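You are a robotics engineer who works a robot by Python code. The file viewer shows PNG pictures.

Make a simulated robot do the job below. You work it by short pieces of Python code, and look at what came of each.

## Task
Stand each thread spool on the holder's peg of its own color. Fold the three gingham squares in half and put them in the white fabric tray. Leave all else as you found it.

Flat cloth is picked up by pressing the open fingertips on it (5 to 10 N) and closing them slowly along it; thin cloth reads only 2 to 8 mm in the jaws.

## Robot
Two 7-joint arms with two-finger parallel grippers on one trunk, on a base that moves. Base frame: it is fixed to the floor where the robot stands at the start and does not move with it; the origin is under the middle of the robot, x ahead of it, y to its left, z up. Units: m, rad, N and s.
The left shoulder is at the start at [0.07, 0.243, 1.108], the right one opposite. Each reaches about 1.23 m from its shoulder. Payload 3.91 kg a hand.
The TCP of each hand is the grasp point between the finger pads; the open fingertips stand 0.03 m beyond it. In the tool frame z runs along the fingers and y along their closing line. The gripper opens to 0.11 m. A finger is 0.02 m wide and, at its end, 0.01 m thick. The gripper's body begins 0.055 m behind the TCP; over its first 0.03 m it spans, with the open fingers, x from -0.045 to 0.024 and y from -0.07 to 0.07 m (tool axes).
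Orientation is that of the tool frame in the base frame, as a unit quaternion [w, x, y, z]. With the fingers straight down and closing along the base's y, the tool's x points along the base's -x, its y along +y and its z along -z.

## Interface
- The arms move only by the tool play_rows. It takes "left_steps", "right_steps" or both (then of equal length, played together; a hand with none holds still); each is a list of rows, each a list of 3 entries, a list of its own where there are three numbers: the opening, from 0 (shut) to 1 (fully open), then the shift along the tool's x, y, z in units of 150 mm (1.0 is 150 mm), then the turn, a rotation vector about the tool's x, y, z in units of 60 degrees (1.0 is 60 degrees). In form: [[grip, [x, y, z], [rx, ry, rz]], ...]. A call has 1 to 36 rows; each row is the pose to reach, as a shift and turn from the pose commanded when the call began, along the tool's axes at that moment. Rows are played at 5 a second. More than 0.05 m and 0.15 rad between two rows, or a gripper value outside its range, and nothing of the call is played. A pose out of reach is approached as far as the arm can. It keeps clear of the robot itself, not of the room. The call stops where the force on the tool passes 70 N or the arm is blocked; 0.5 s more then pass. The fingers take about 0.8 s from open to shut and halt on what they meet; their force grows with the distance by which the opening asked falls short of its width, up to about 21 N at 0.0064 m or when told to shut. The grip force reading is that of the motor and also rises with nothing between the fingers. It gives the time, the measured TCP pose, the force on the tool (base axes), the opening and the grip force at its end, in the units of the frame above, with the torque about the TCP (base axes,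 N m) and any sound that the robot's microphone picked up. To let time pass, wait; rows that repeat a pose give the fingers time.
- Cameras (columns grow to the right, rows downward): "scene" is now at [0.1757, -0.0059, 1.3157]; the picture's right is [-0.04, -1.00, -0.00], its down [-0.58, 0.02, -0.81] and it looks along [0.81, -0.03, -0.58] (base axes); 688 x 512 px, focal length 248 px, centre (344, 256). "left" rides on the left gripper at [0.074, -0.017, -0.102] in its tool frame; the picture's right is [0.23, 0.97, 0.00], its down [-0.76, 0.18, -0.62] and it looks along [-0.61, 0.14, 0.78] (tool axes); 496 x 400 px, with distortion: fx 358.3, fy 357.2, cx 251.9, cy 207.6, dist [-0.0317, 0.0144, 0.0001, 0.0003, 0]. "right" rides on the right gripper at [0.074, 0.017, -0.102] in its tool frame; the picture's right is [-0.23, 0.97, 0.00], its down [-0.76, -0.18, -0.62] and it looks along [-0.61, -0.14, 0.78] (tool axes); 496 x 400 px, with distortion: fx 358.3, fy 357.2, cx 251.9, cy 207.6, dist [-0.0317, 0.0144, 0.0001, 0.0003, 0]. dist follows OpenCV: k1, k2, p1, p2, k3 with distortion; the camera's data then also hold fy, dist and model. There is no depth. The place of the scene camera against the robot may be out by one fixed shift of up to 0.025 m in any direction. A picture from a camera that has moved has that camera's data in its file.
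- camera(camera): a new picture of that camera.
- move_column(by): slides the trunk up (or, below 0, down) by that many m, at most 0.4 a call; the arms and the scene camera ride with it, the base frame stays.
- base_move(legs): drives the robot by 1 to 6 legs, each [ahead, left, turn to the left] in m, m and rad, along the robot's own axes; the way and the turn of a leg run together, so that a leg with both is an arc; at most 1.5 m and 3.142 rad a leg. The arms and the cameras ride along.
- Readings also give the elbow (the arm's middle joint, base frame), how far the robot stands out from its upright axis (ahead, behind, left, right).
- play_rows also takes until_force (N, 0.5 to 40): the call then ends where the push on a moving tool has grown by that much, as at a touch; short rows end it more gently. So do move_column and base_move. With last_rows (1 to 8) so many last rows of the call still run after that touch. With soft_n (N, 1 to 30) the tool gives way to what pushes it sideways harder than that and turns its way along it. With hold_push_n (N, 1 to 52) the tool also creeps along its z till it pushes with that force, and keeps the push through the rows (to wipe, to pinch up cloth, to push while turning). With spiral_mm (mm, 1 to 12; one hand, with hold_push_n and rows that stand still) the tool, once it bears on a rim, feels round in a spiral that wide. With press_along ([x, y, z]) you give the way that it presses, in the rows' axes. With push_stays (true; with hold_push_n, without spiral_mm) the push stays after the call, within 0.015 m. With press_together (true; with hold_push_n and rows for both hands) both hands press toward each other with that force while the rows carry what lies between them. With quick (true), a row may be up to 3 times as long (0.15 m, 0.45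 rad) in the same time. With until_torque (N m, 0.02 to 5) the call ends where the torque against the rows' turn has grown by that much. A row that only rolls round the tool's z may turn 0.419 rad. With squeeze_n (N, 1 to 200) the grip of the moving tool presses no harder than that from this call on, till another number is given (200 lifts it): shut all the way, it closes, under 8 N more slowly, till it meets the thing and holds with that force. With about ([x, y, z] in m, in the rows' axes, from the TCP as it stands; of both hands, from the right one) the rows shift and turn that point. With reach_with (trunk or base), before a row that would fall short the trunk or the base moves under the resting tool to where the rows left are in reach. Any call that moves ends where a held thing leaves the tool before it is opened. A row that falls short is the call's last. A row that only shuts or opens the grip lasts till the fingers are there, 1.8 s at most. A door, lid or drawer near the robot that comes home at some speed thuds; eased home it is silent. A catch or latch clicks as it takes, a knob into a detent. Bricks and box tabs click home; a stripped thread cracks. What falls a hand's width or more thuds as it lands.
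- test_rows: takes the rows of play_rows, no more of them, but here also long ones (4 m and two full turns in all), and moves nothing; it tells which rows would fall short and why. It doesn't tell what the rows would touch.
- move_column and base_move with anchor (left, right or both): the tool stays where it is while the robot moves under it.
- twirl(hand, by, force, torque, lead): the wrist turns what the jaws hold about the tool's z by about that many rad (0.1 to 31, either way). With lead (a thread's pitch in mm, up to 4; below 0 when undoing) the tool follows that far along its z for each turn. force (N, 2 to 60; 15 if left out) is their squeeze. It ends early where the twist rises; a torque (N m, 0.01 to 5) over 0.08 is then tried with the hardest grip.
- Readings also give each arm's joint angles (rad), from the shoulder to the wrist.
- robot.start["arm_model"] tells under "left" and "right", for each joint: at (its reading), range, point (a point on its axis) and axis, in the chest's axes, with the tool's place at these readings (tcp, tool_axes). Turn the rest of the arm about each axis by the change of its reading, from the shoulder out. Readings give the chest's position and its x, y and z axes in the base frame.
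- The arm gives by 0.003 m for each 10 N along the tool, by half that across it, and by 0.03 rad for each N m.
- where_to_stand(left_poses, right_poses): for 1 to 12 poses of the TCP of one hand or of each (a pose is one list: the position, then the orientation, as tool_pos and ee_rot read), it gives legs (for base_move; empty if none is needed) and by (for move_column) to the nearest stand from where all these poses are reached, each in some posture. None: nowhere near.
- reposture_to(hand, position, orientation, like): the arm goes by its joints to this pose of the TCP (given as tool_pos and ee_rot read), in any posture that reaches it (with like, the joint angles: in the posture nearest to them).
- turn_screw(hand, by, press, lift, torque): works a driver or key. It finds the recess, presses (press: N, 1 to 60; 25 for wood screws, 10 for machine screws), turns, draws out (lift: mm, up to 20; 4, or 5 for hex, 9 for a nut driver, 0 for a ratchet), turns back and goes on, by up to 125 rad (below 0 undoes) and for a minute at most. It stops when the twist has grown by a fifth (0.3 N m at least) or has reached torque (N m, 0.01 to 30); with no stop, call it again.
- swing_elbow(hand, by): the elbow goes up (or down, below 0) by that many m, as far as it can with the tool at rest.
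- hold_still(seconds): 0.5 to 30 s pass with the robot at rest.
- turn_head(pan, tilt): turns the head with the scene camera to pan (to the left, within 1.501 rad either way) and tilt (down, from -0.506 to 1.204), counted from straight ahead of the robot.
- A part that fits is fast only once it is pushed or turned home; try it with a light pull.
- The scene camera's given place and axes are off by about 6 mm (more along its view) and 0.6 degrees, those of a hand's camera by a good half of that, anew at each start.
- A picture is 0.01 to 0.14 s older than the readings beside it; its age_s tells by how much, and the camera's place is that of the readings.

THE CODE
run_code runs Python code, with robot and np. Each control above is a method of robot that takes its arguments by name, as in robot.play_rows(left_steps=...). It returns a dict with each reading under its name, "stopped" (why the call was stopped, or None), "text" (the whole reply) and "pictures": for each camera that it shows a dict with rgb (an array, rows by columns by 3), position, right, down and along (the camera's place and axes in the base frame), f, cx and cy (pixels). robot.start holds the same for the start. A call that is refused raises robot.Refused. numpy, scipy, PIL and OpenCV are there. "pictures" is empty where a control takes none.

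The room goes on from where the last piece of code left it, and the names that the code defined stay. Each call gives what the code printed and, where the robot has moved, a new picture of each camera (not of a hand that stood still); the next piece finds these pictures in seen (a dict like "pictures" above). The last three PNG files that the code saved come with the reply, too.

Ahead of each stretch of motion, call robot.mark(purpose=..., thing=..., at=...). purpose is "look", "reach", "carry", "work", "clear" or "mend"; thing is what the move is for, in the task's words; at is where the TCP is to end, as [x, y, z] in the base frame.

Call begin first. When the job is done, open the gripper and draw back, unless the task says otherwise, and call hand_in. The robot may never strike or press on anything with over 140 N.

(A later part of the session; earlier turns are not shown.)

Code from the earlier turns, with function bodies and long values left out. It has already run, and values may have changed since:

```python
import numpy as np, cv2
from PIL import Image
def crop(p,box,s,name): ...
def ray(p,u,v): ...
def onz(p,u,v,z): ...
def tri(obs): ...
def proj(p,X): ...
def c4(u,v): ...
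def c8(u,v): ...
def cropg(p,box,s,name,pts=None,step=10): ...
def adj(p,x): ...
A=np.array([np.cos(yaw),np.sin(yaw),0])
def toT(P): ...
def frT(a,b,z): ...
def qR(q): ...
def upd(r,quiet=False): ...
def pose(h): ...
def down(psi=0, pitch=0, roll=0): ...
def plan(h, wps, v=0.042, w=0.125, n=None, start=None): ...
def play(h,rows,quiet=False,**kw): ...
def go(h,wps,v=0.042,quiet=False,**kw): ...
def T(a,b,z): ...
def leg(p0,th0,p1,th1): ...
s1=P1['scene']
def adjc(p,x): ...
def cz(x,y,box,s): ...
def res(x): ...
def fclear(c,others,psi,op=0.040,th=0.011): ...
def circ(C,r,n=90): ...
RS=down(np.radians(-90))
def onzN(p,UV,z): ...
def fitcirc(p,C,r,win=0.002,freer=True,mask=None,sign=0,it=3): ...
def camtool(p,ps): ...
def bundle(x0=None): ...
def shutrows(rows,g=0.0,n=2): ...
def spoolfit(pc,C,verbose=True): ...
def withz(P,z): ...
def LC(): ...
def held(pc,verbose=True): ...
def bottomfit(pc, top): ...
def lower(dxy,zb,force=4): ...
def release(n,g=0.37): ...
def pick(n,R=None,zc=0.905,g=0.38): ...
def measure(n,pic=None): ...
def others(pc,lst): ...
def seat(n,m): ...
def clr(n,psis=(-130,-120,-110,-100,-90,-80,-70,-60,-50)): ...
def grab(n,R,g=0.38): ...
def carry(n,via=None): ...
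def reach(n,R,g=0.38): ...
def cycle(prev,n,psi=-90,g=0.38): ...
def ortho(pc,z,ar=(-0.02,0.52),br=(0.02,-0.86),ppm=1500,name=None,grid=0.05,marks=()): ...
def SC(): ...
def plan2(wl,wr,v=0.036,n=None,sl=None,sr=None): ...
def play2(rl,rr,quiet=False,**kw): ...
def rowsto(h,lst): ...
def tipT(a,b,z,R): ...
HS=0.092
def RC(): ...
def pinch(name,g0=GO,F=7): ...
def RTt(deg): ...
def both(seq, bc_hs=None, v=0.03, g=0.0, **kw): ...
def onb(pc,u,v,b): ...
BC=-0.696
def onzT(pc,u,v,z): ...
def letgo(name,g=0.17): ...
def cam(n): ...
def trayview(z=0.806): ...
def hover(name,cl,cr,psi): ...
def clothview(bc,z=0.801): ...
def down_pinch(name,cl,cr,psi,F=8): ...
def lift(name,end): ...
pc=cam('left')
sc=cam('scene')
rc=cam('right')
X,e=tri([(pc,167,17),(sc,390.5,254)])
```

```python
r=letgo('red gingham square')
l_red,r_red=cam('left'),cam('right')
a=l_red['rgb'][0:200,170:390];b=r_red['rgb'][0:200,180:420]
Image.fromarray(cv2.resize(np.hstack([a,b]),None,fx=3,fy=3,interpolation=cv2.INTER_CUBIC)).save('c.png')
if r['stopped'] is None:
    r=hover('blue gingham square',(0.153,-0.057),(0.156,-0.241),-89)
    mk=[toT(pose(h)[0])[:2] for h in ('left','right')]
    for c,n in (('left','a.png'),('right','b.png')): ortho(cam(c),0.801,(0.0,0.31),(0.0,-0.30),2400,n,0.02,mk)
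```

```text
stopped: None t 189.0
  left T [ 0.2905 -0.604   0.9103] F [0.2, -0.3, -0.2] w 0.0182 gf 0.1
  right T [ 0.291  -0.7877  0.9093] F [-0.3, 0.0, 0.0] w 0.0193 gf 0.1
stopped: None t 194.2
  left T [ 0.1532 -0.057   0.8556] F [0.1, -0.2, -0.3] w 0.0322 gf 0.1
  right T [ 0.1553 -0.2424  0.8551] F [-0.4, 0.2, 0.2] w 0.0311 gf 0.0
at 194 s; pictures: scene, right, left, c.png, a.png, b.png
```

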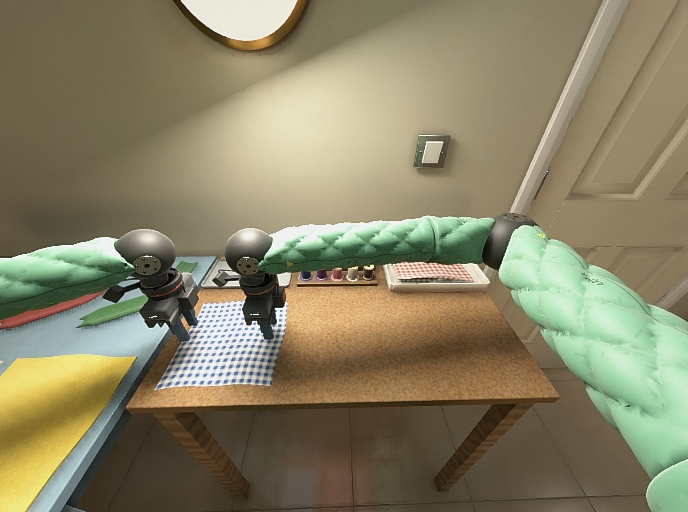

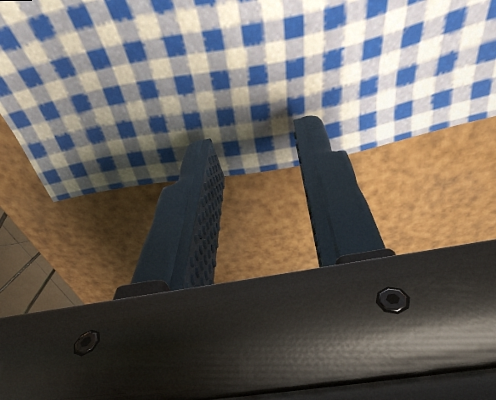

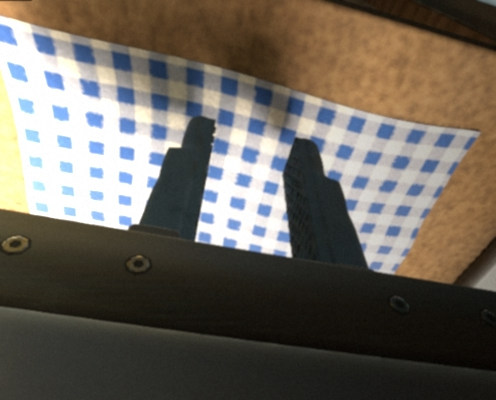

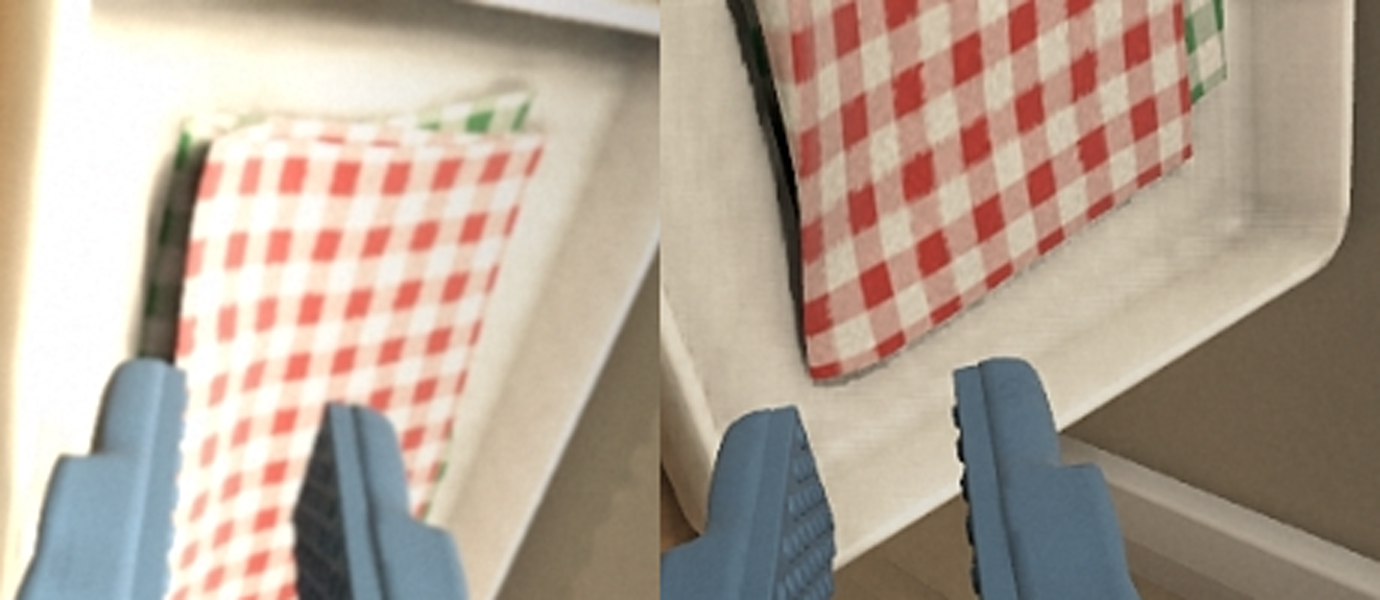

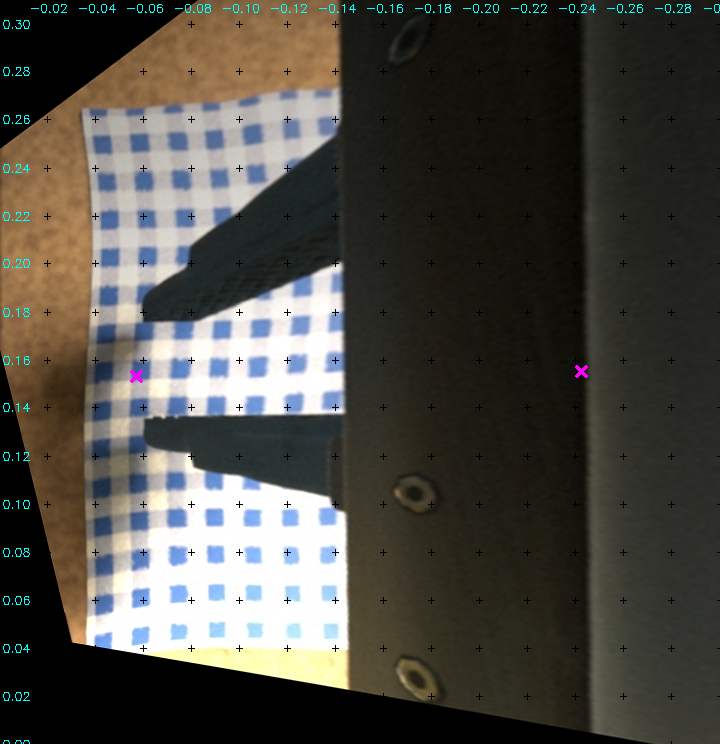

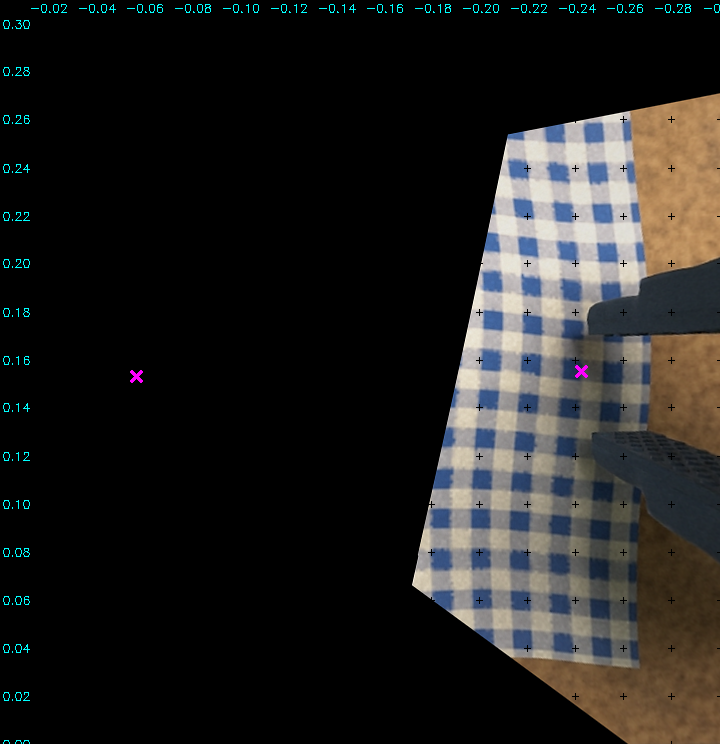

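```python
r=down_pinch('blue gingham square',(0.153,-0.059),(0.1555,-0.243),-89)
clothview(-0.15)
```

```text
stopped: None t 195.4
  left T [ 0.1526 -0.0595  0.8339] F [0.2, -0.4, -0.1] w 0.0322 gf 0.1
  right T [ 0.1552 -0.243   0.8348] F [-0.3, 0.1, 0.3] w 0.0311 gf 0.1
stopped: None t 202.8
  left T [ 0.1526 -0.0599  0.8312] F [0.4, -2.4, 8.0] w 0.0022 gf 3.4
  right T [ 0.1553 -0.2428  0.8312] F [-1.2, 0.6, 5.9] w 0.0034 gf 3.3
[0.41, -1.17, 7.65] [-1.01, -0.14, 7.66]
at 203 s; pictures: scene, right, left, a.png, b.png, c.png
```

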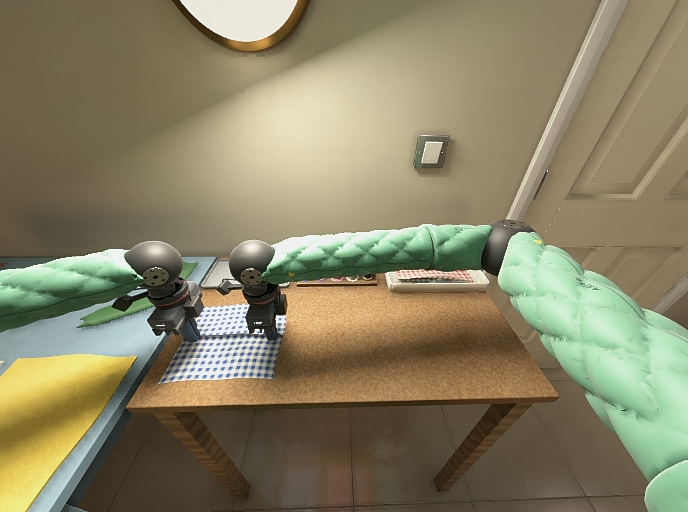

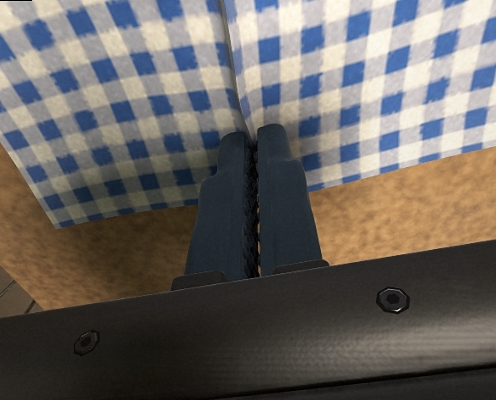

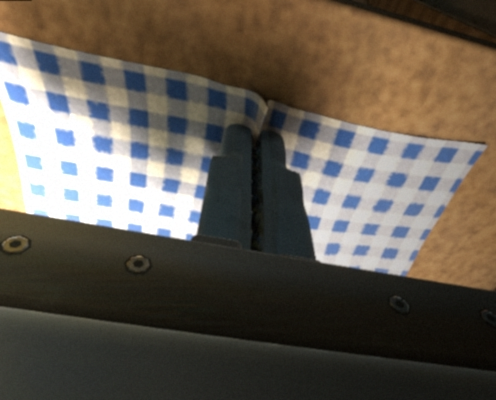

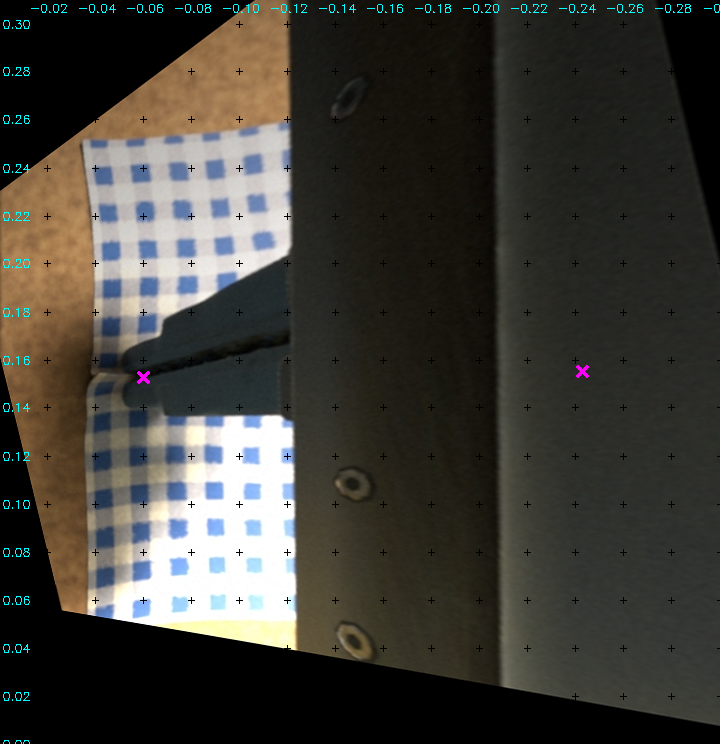

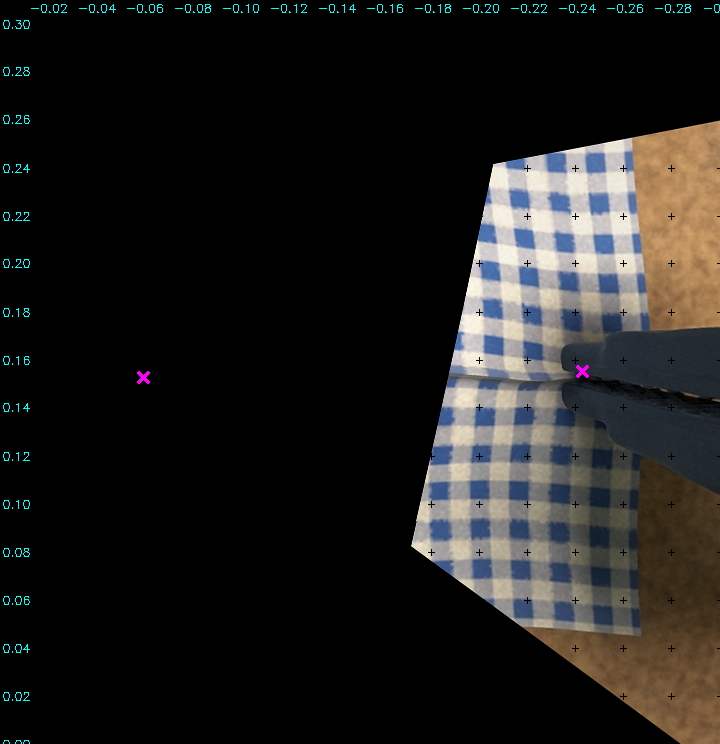

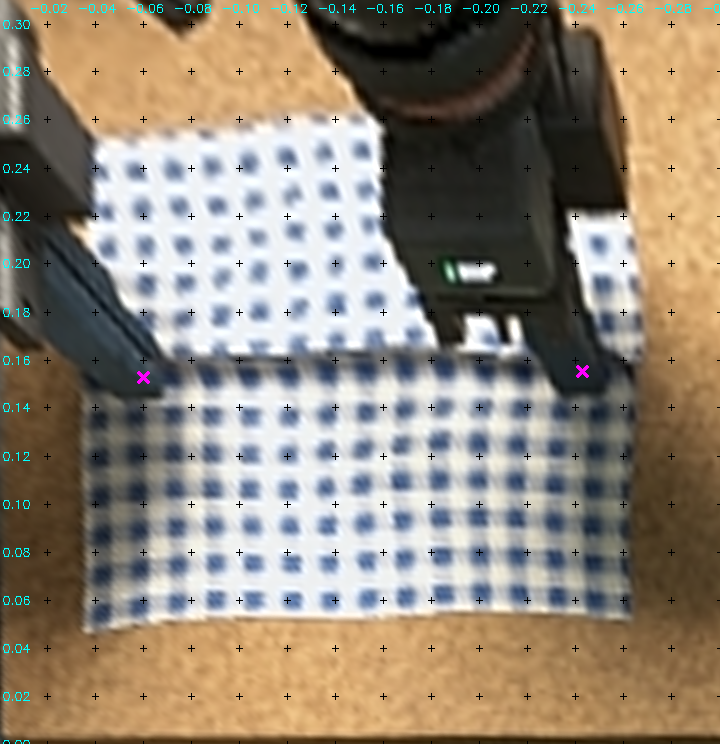

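```python
rows=[[0.0,[0,0,-d/0.15],[0,0,0]] for d in (0.0025,0.0045)]
r=play2(rows,rows)
if r['stopped'] is None and max(r['left_gripper_width'],r['right_gripper_width'])<0.0029 and min(r['left_grip_force'],r['right_grip_force'])>1.5:
    r=lift('blue gingham square',(0.17,-0.20,0.955,8))
```

```text
stopped: None t 203.8
  left T [ 0.1526 -0.0597  0.8326] F [0.2, -0.6, 0.1] w 0.0022 gf 3.7
  right T [ 0.1552 -0.243   0.8334] F [0.0, 0.2, 0.2] w 0.002 gf 20.5
stopped: None t 206.6
  left T [ 0.1663 -0.1077  0.9848] F [0.2, -0.4, -0.3] w 0.0022 gf 3.6
  right T [ 0.1663 -0.291   0.9851] F [-0.4, 0.6, 0.2] w 0.002 gf 21.0
at 207 s; pictures: scene, right, left
```

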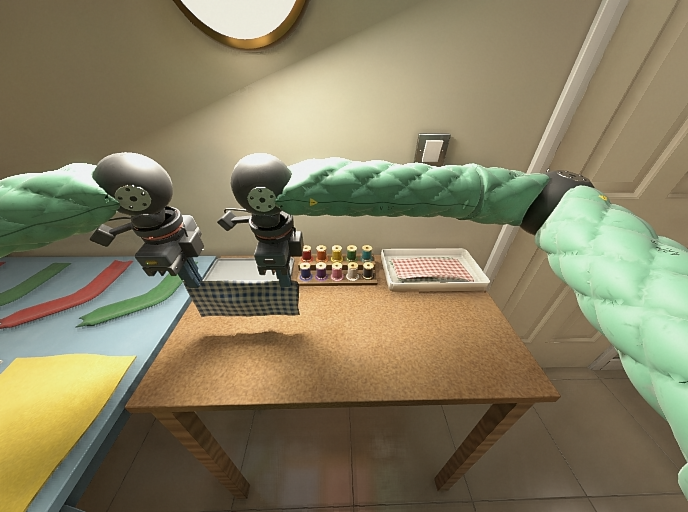

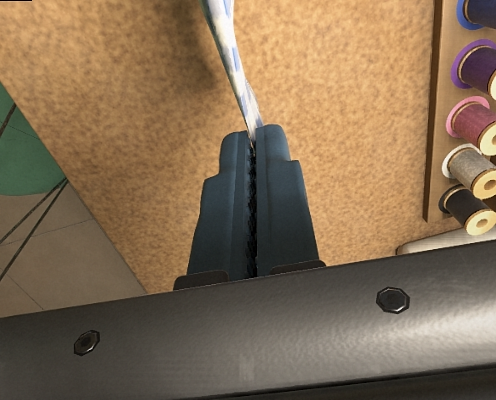

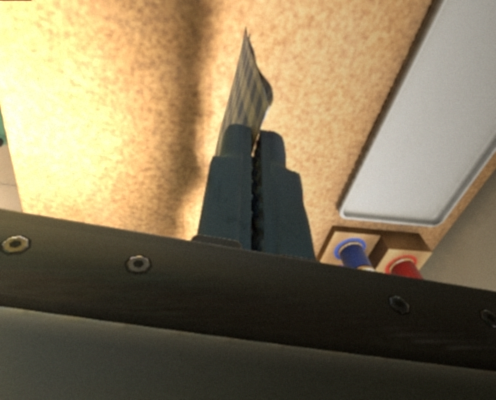

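```python
robot.mark(purpose='carry',thing='blue gingham square',at=tipT(0.35,BC+HS,0.83,RTt(35)).tolist())
r=both([(0.18,-0.42,0.96,13,1.0),(0.228,-0.62,0.962,20,1.0),(0.33,-0.689,0.964,28,0.9),(0.423,BC,0.954,32,0.65),(0.451,BC,0.929,33,0.4)],v=0.034)
pc=cam('left');sc=cam('scene')
cropg(sc,(370,215,500,295),8,'a.png')
```

```text
stopped: None t 213.1
  left T [ 0.4335 -0.6036  0.9538] F [0.3, -0.9, -0.1] w 0.0022 gf 3.5
  right T [ 0.4352 -0.7874  0.9522] F [-0.4, 0.0, 0.5] w 0.002 gf 20.8
at 213 s; pictures: scene, right, left, a.png
```

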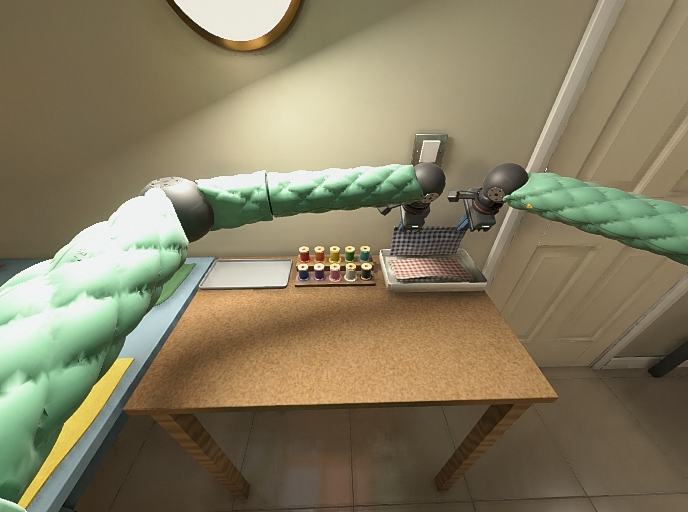

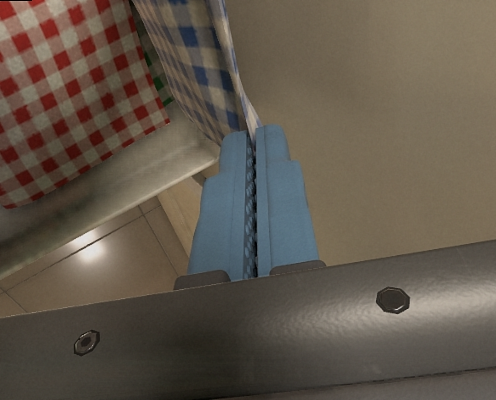

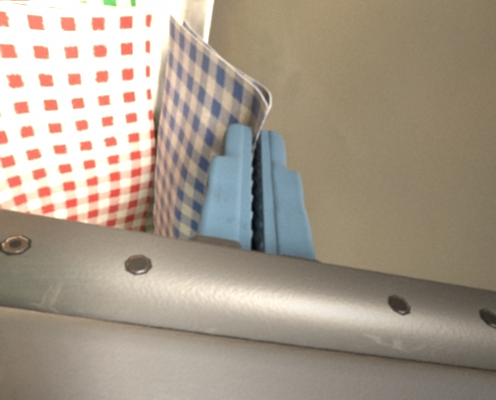

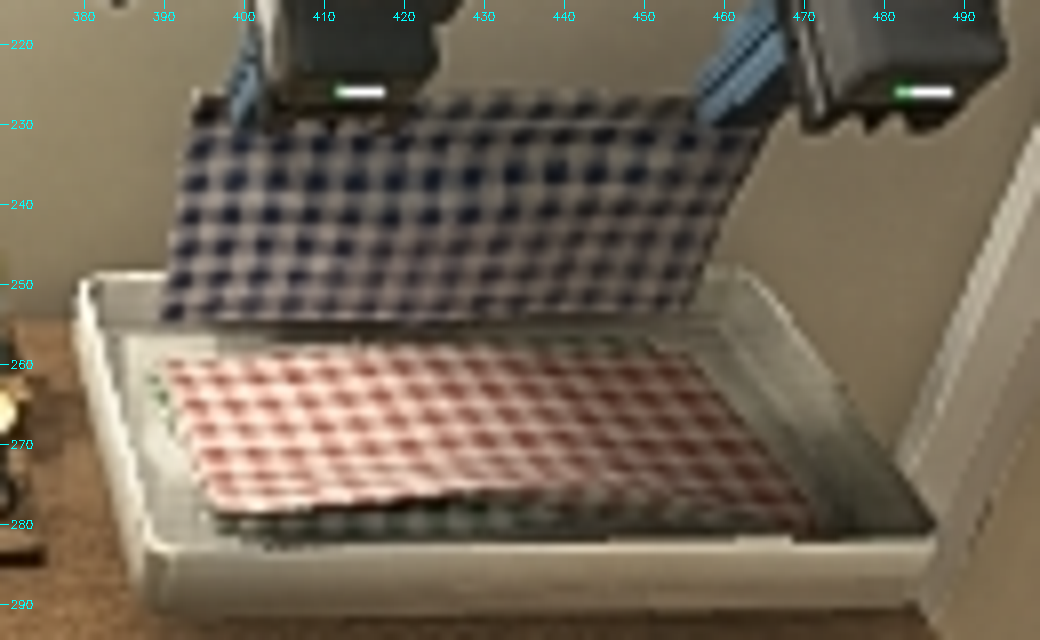

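```python
def ona(pc,u,v,a):
    o,d=ray(pc,u,v);t=(a-toT(o)[0])/(d@A);return toT(o+t*d)
for u in [(398,278),(415,277.5),(436,275.3),(455,276.5),(470,280)]: print(u,ona(sc,*u,0.338),ona(sc,*u,0.345))
print(tri([(sc,397,277.5),(l_red,170+208/3,142/3)]),toT(tri([(sc,397,277.5),(l_red,170+208/3,142/3)])[0]))
print(toT(tri([(sc,470.5,280),(r_red,180+(812-660)/3,382/3)])[0]))
X,e=tri([(pc,170,15),(sc,390,254.5)]);print(toT(X),e)
cropg(r_red,(180,0,380,150),5,'a.png');cropg(l_red,(190,20,370,260),4,'b.png')
```

```text
(398, 278) [ 0.338  -0.5835  0.8215] [ 0.345  -0.5858  0.8153]
(415, 277.5) [ 0.338  -0.6341  0.8225] [ 0.345  -0.637   0.8164]
(436, 275.3) [ 0.338  -0.6952  0.8299] [ 0.345  -0.6989  0.8239]
(455, 276.5) [ 0.338  -0.7535  0.8242] [ 0.345  -0.7579  0.8181]
(470, 280) [ 0.338  -0.8032  0.8095] [ 0.345  -0.8082  0.8032]
(array([ 1.1112, -0.5876,  0.8274]), [np.float64(0.001022604256201965), np.float64(0.0010226042562018877)]) [ 0.3336 -0.5799  0.8274]
[ 0.333  -0.8056  0.8135]
[ 0.4523 -0.5791  0.8252] [np.float64(0.00044218158787801963), np.float64(0.0004421815878778894)]
at 213 s; pictures: a.png, b.png
```

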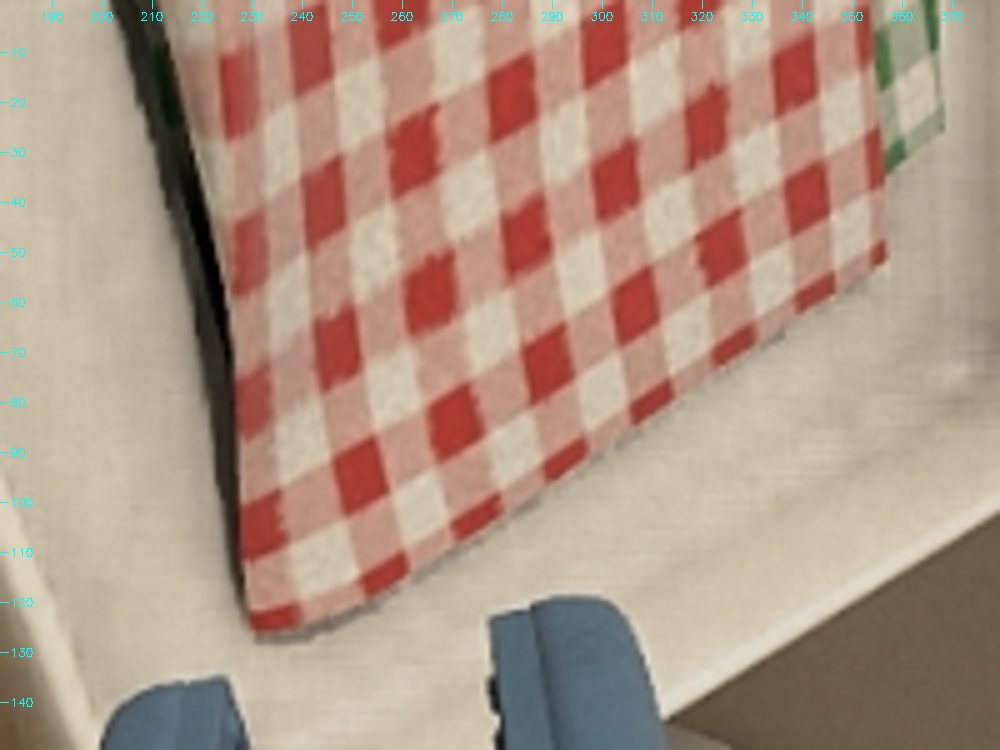

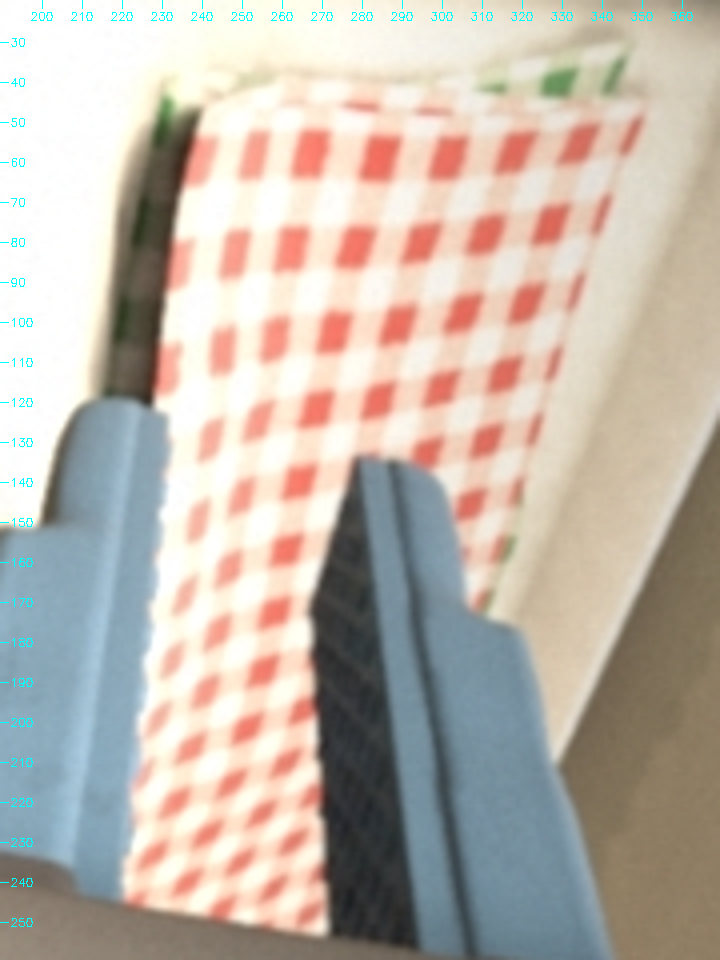

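```python
r=both([(0.454,BC,0.914,33,0.4),(0.430,BC,0.897,34,0.55),(0.397,BC,0.868,35,0.6),(0.370,BC,0.843,35,0.5),(0.354,BC,0.832,35,0.35)],v=0.024)
```

```text
stopped: None t 216.9
  left T [ 0.3373 -0.6034  0.8567] F [0.5, -2.0, -0.1] w 0.0022 gf 3.4
  right T [ 0.3375 -0.7881  0.8563] F [-0.4, 2.1, 0.4] w 0.002 gf 21.4
at 217 s; pictures: scene, right, left
```

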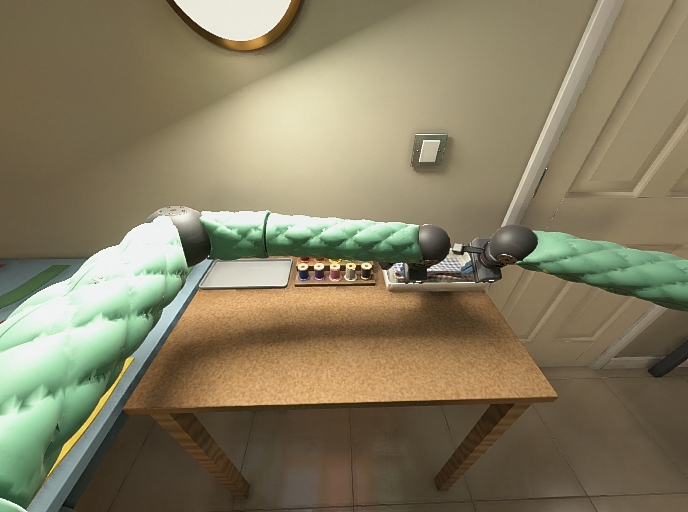

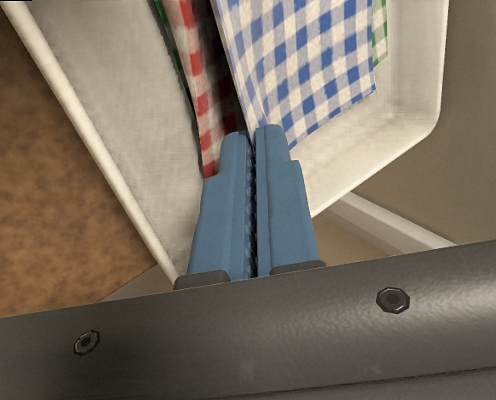

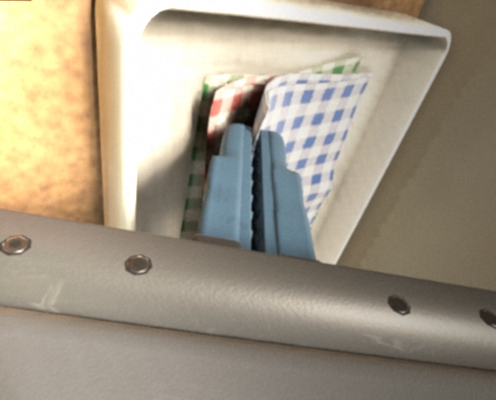

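```python
r=letgo('blue gingham square')
l_b,r_b=cam('left'),cam('right')
a=l_b['rgb'][0:260,170:390];b=r_b['rgb'][0:260,160:420]
Image.fromarray(cv2.resize(np.hstack([a,b]),None,fx=3,fy=3,interpolation=cv2.INTER_CUBIC)).save('c.png')
trayview(0.813)
```

```text
stopped: None t 219.1
  left T [ 0.2944 -0.6039  0.9178] F [0.1, -0.3, -0.2] w 0.0193 gf 0.1
  right T [ 0.2943 -0.7876  0.917 ] F [-0.1, 0.1, 0.0] w 0.0188 gf 0.0
at 219 s; pictures: scene, right, left, c.png, a.png, b.png
```

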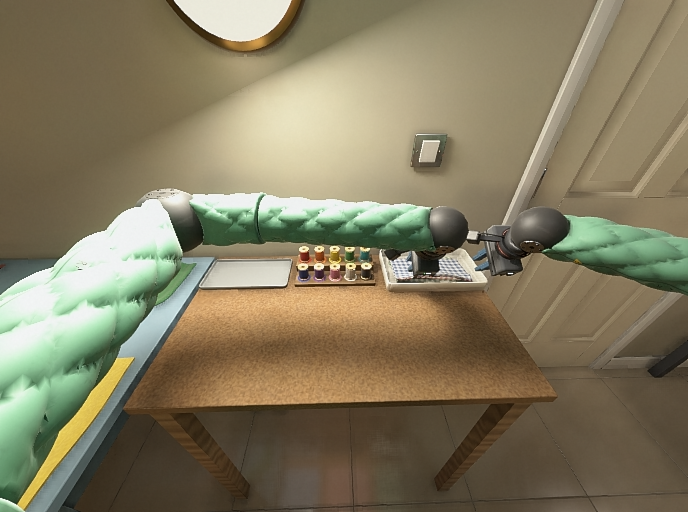

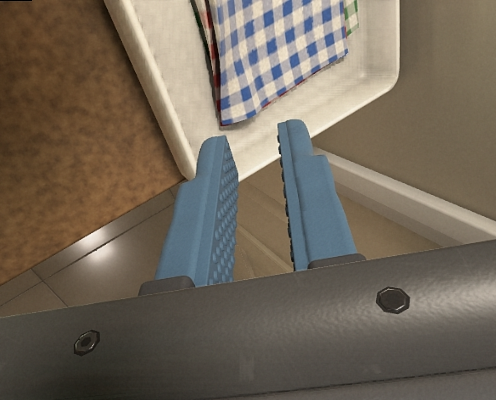

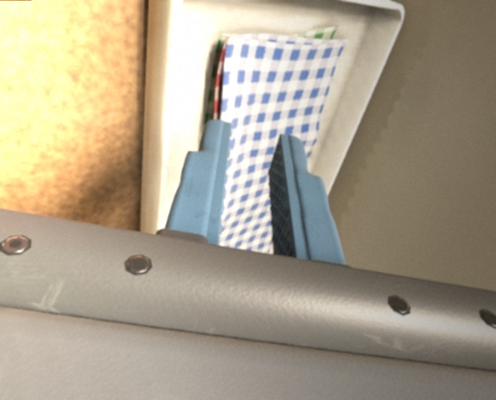

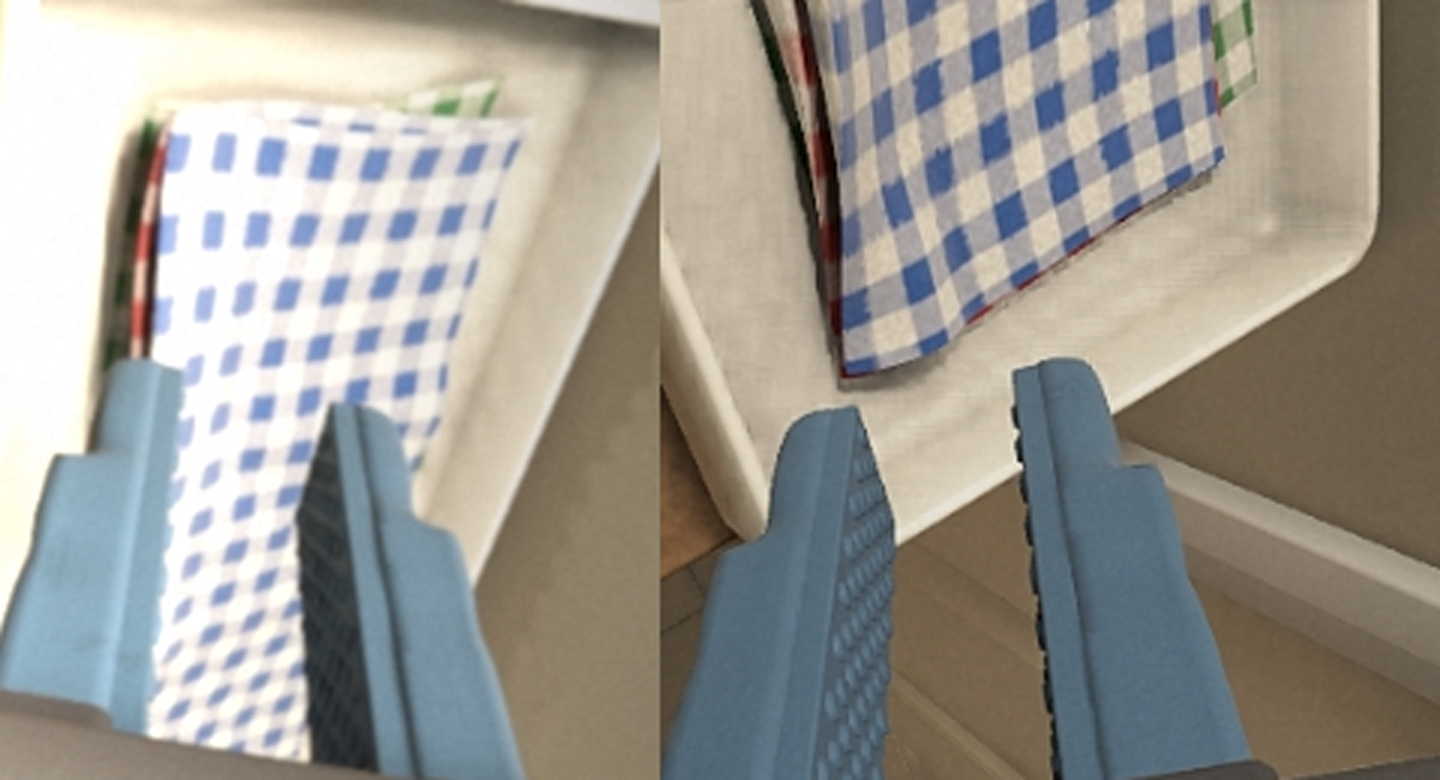

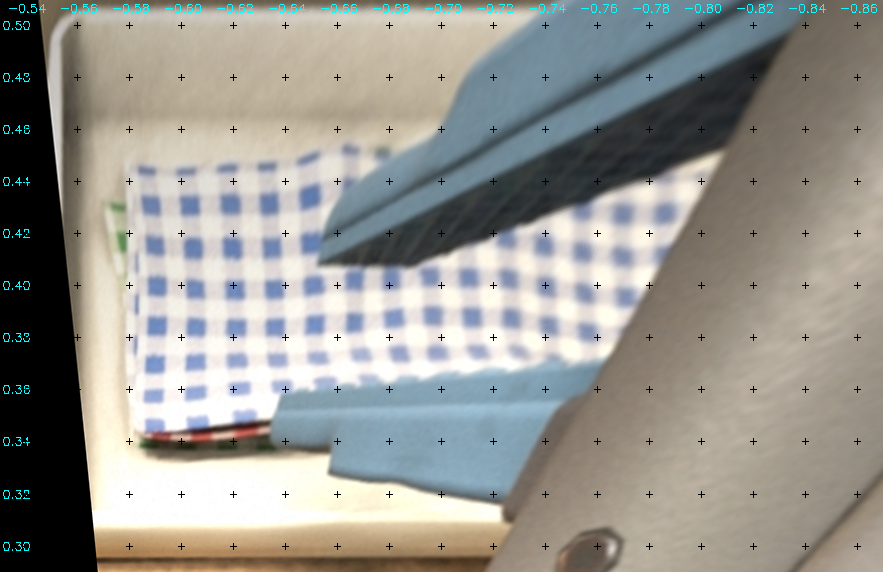

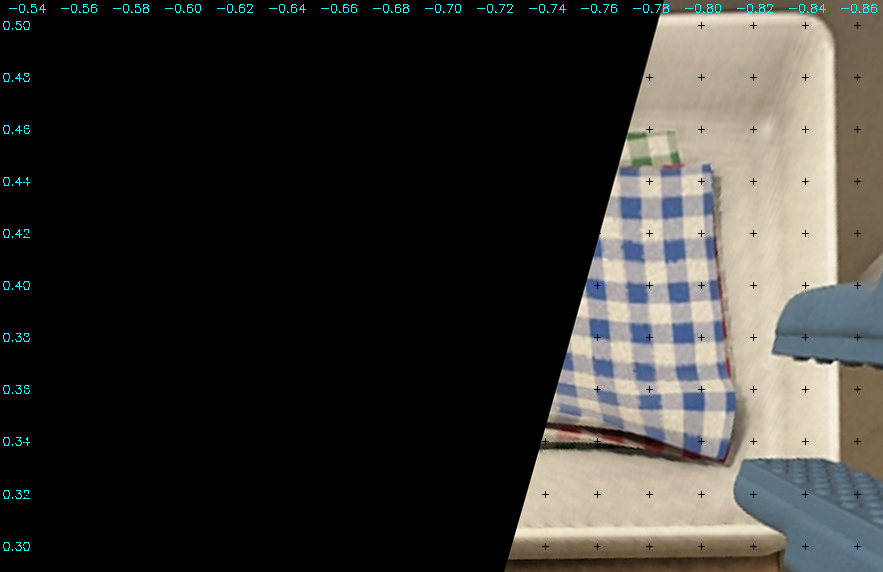

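```python
tl=T(0.14,-0.17,1.02);tr=T(0.14,-0.84,1.02)
wl=[(T(0.22,-0.54,0.98),RTt(22),0.5),(tl,RS,1.0)]
wr=[(T(0.22,-0.80,0.98),RTt(22),0.5),(tr,RS,1.0)]
N=len(plan('left',wl,0.036));rl=plan('left',wl,0.036);rr=plan('right',wr,0.03);rr+= [rr[-1]]*(N-len(rr))
print(robot.test_rows(left_steps=rl,right_steps=rr)['text'])
robot.mark(purpose='clear',thing='white fabric tray',at=tl.tolist())
r=play2(rl,rr)
sc=cam('scene');cropg(sc,(190,235,390,300),6,'a.png');cropg(sc,(370,235,500,300),9,'b.png')
a=s1['rgb'][220:512,0:344];b=sc['rgb'][220:512,0:344]
Image.fromarray(cv2.resize(np.hstack([a,b]),None,fx=2,fy=2,interpolation=cv2.INTER_CUBIC)).save('c.png')
```

```text
every row is in reach
stopped: None t 223.1
  left T [ 0.1382 -0.1694  1.0177] F [0.1, -0.4, -0.1] w 0.11 gf 0.1
  right T [ 0.1394 -0.8391  1.0203] F [-0.2, 0.1, 0.2] w 0.11 gf 0.0
at 223 s; pictures: scene, right, left, a.png, b.png, c.png
```

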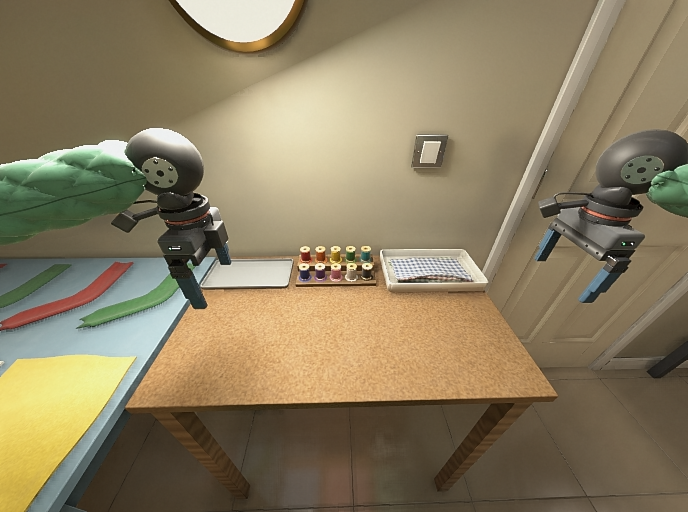

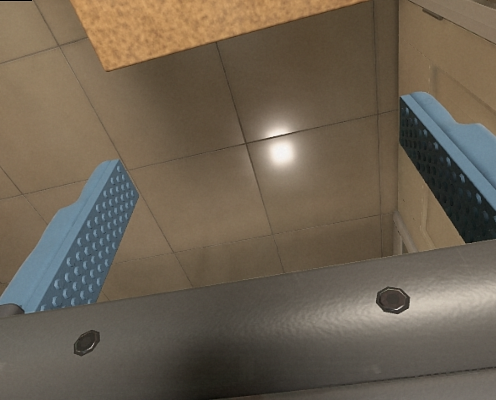

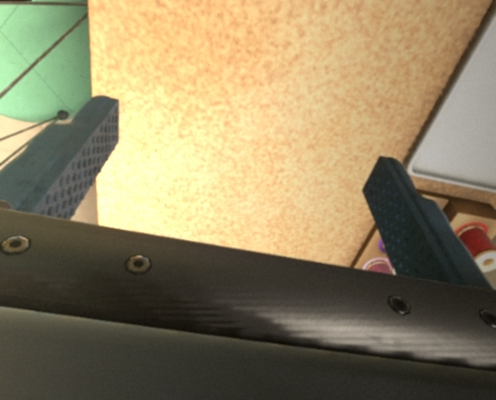

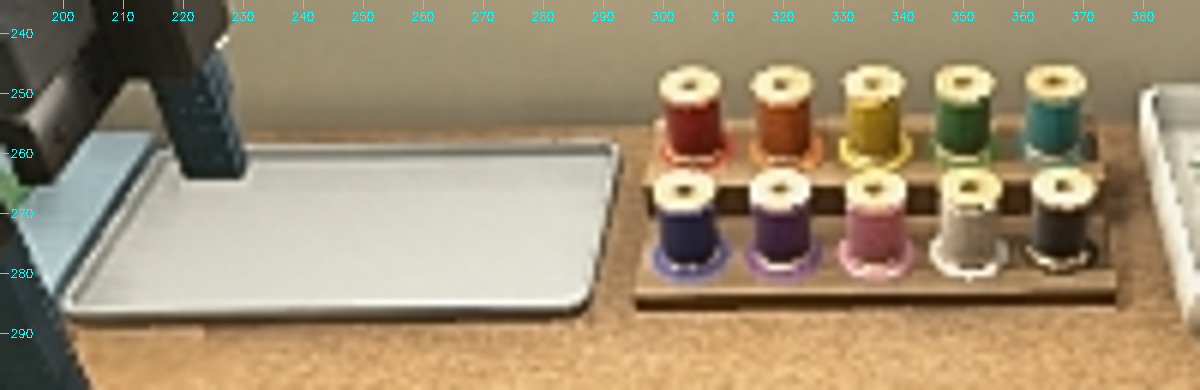

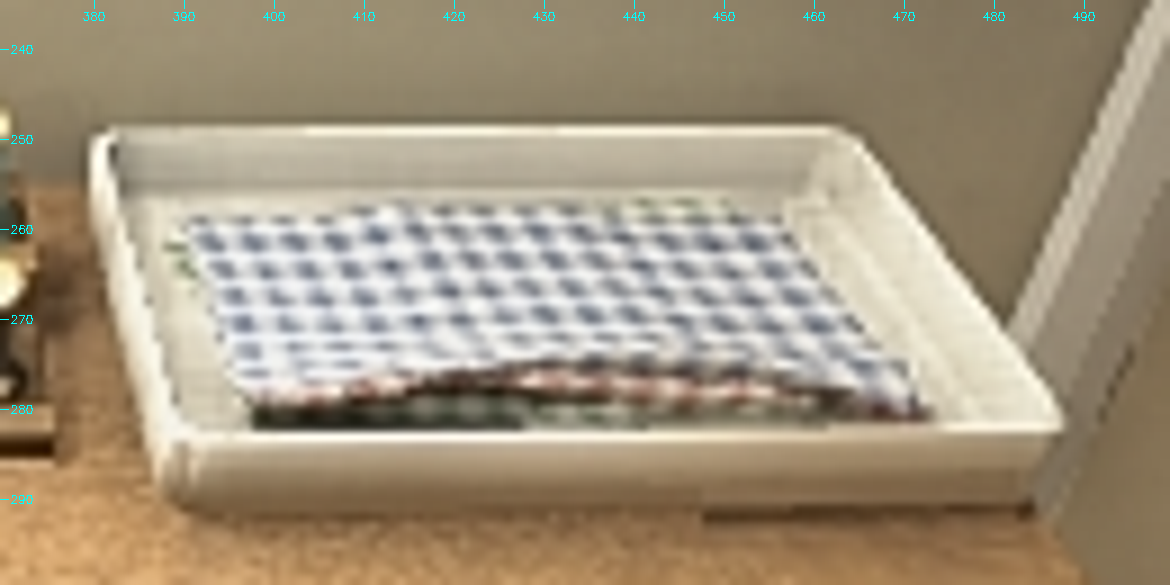

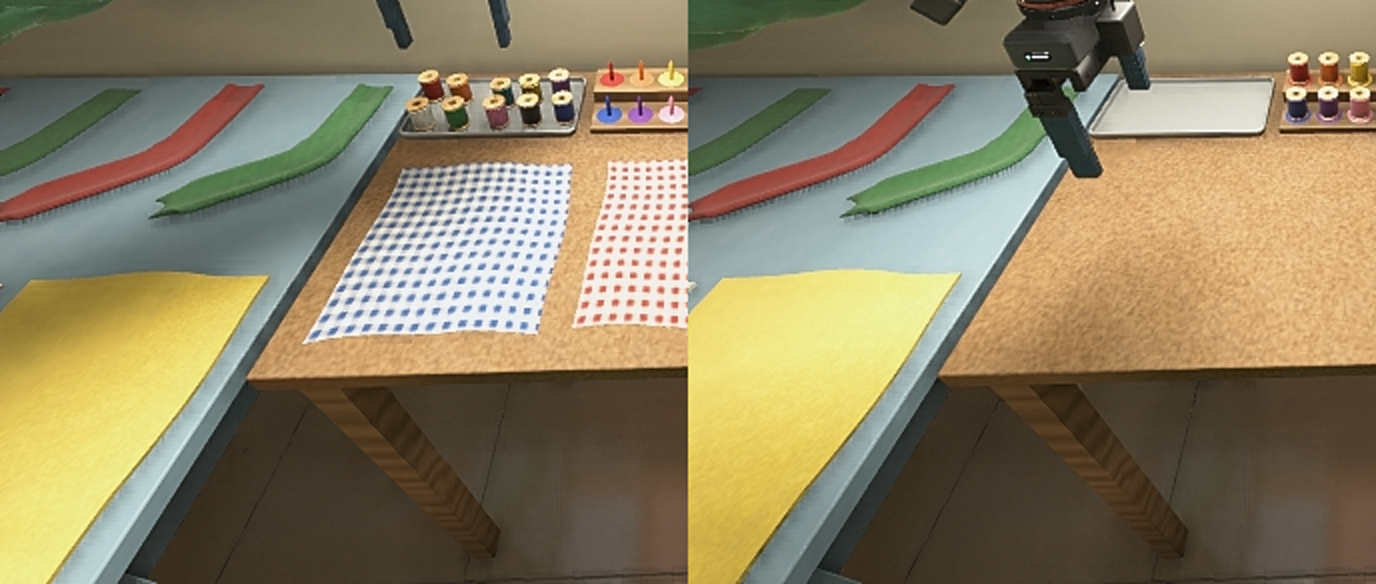

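```python
edge=np.array([cz(*u,(370,235),9) for u in [(250,398),(350,382),(450,370),(560,358),(640,360),(720,368),(800,384),(900,405)]])
us=np.linspace(edge[0,0],edge[-1,0],200);vs=np.interp(us,edge[:,0],edge[:,1])
for pc_,u in [(r_b,(160+(830-660)/3,5/3)),(r_b,(160+(838-660)/3,150/3)),(r_b,(160+(843-660)/3,372/3)),(l_b,(170+168/3,125/3)),(l_b,(170+153/3,340/3)),(l_b,(170+155/3,700/3))]:
    best=min((tri([(pc_,*u),(sc,a,b)]) for a,b in zip(us,vs)),key=lambda t:t[1][0]);print(toT(best[0]),round(best[1][0],4))
```

```text
[ 0.3487 -0.7418  0.8196] 0.0
[ 0.344  -0.7652  0.8169] 0.0001
[ 0.3333 -0.8025  0.8152] 0.0043
[ 0.3419 -0.5838  0.8152] 0.0001
[ 0.3423 -0.6253  0.8224] 0.0002
[ 0.4641 -0.879   0.7031] 0.0
at 223 s; pictures: none, as the robot has not moved
```

Request:
hand_in()

```text
Handed in.
```

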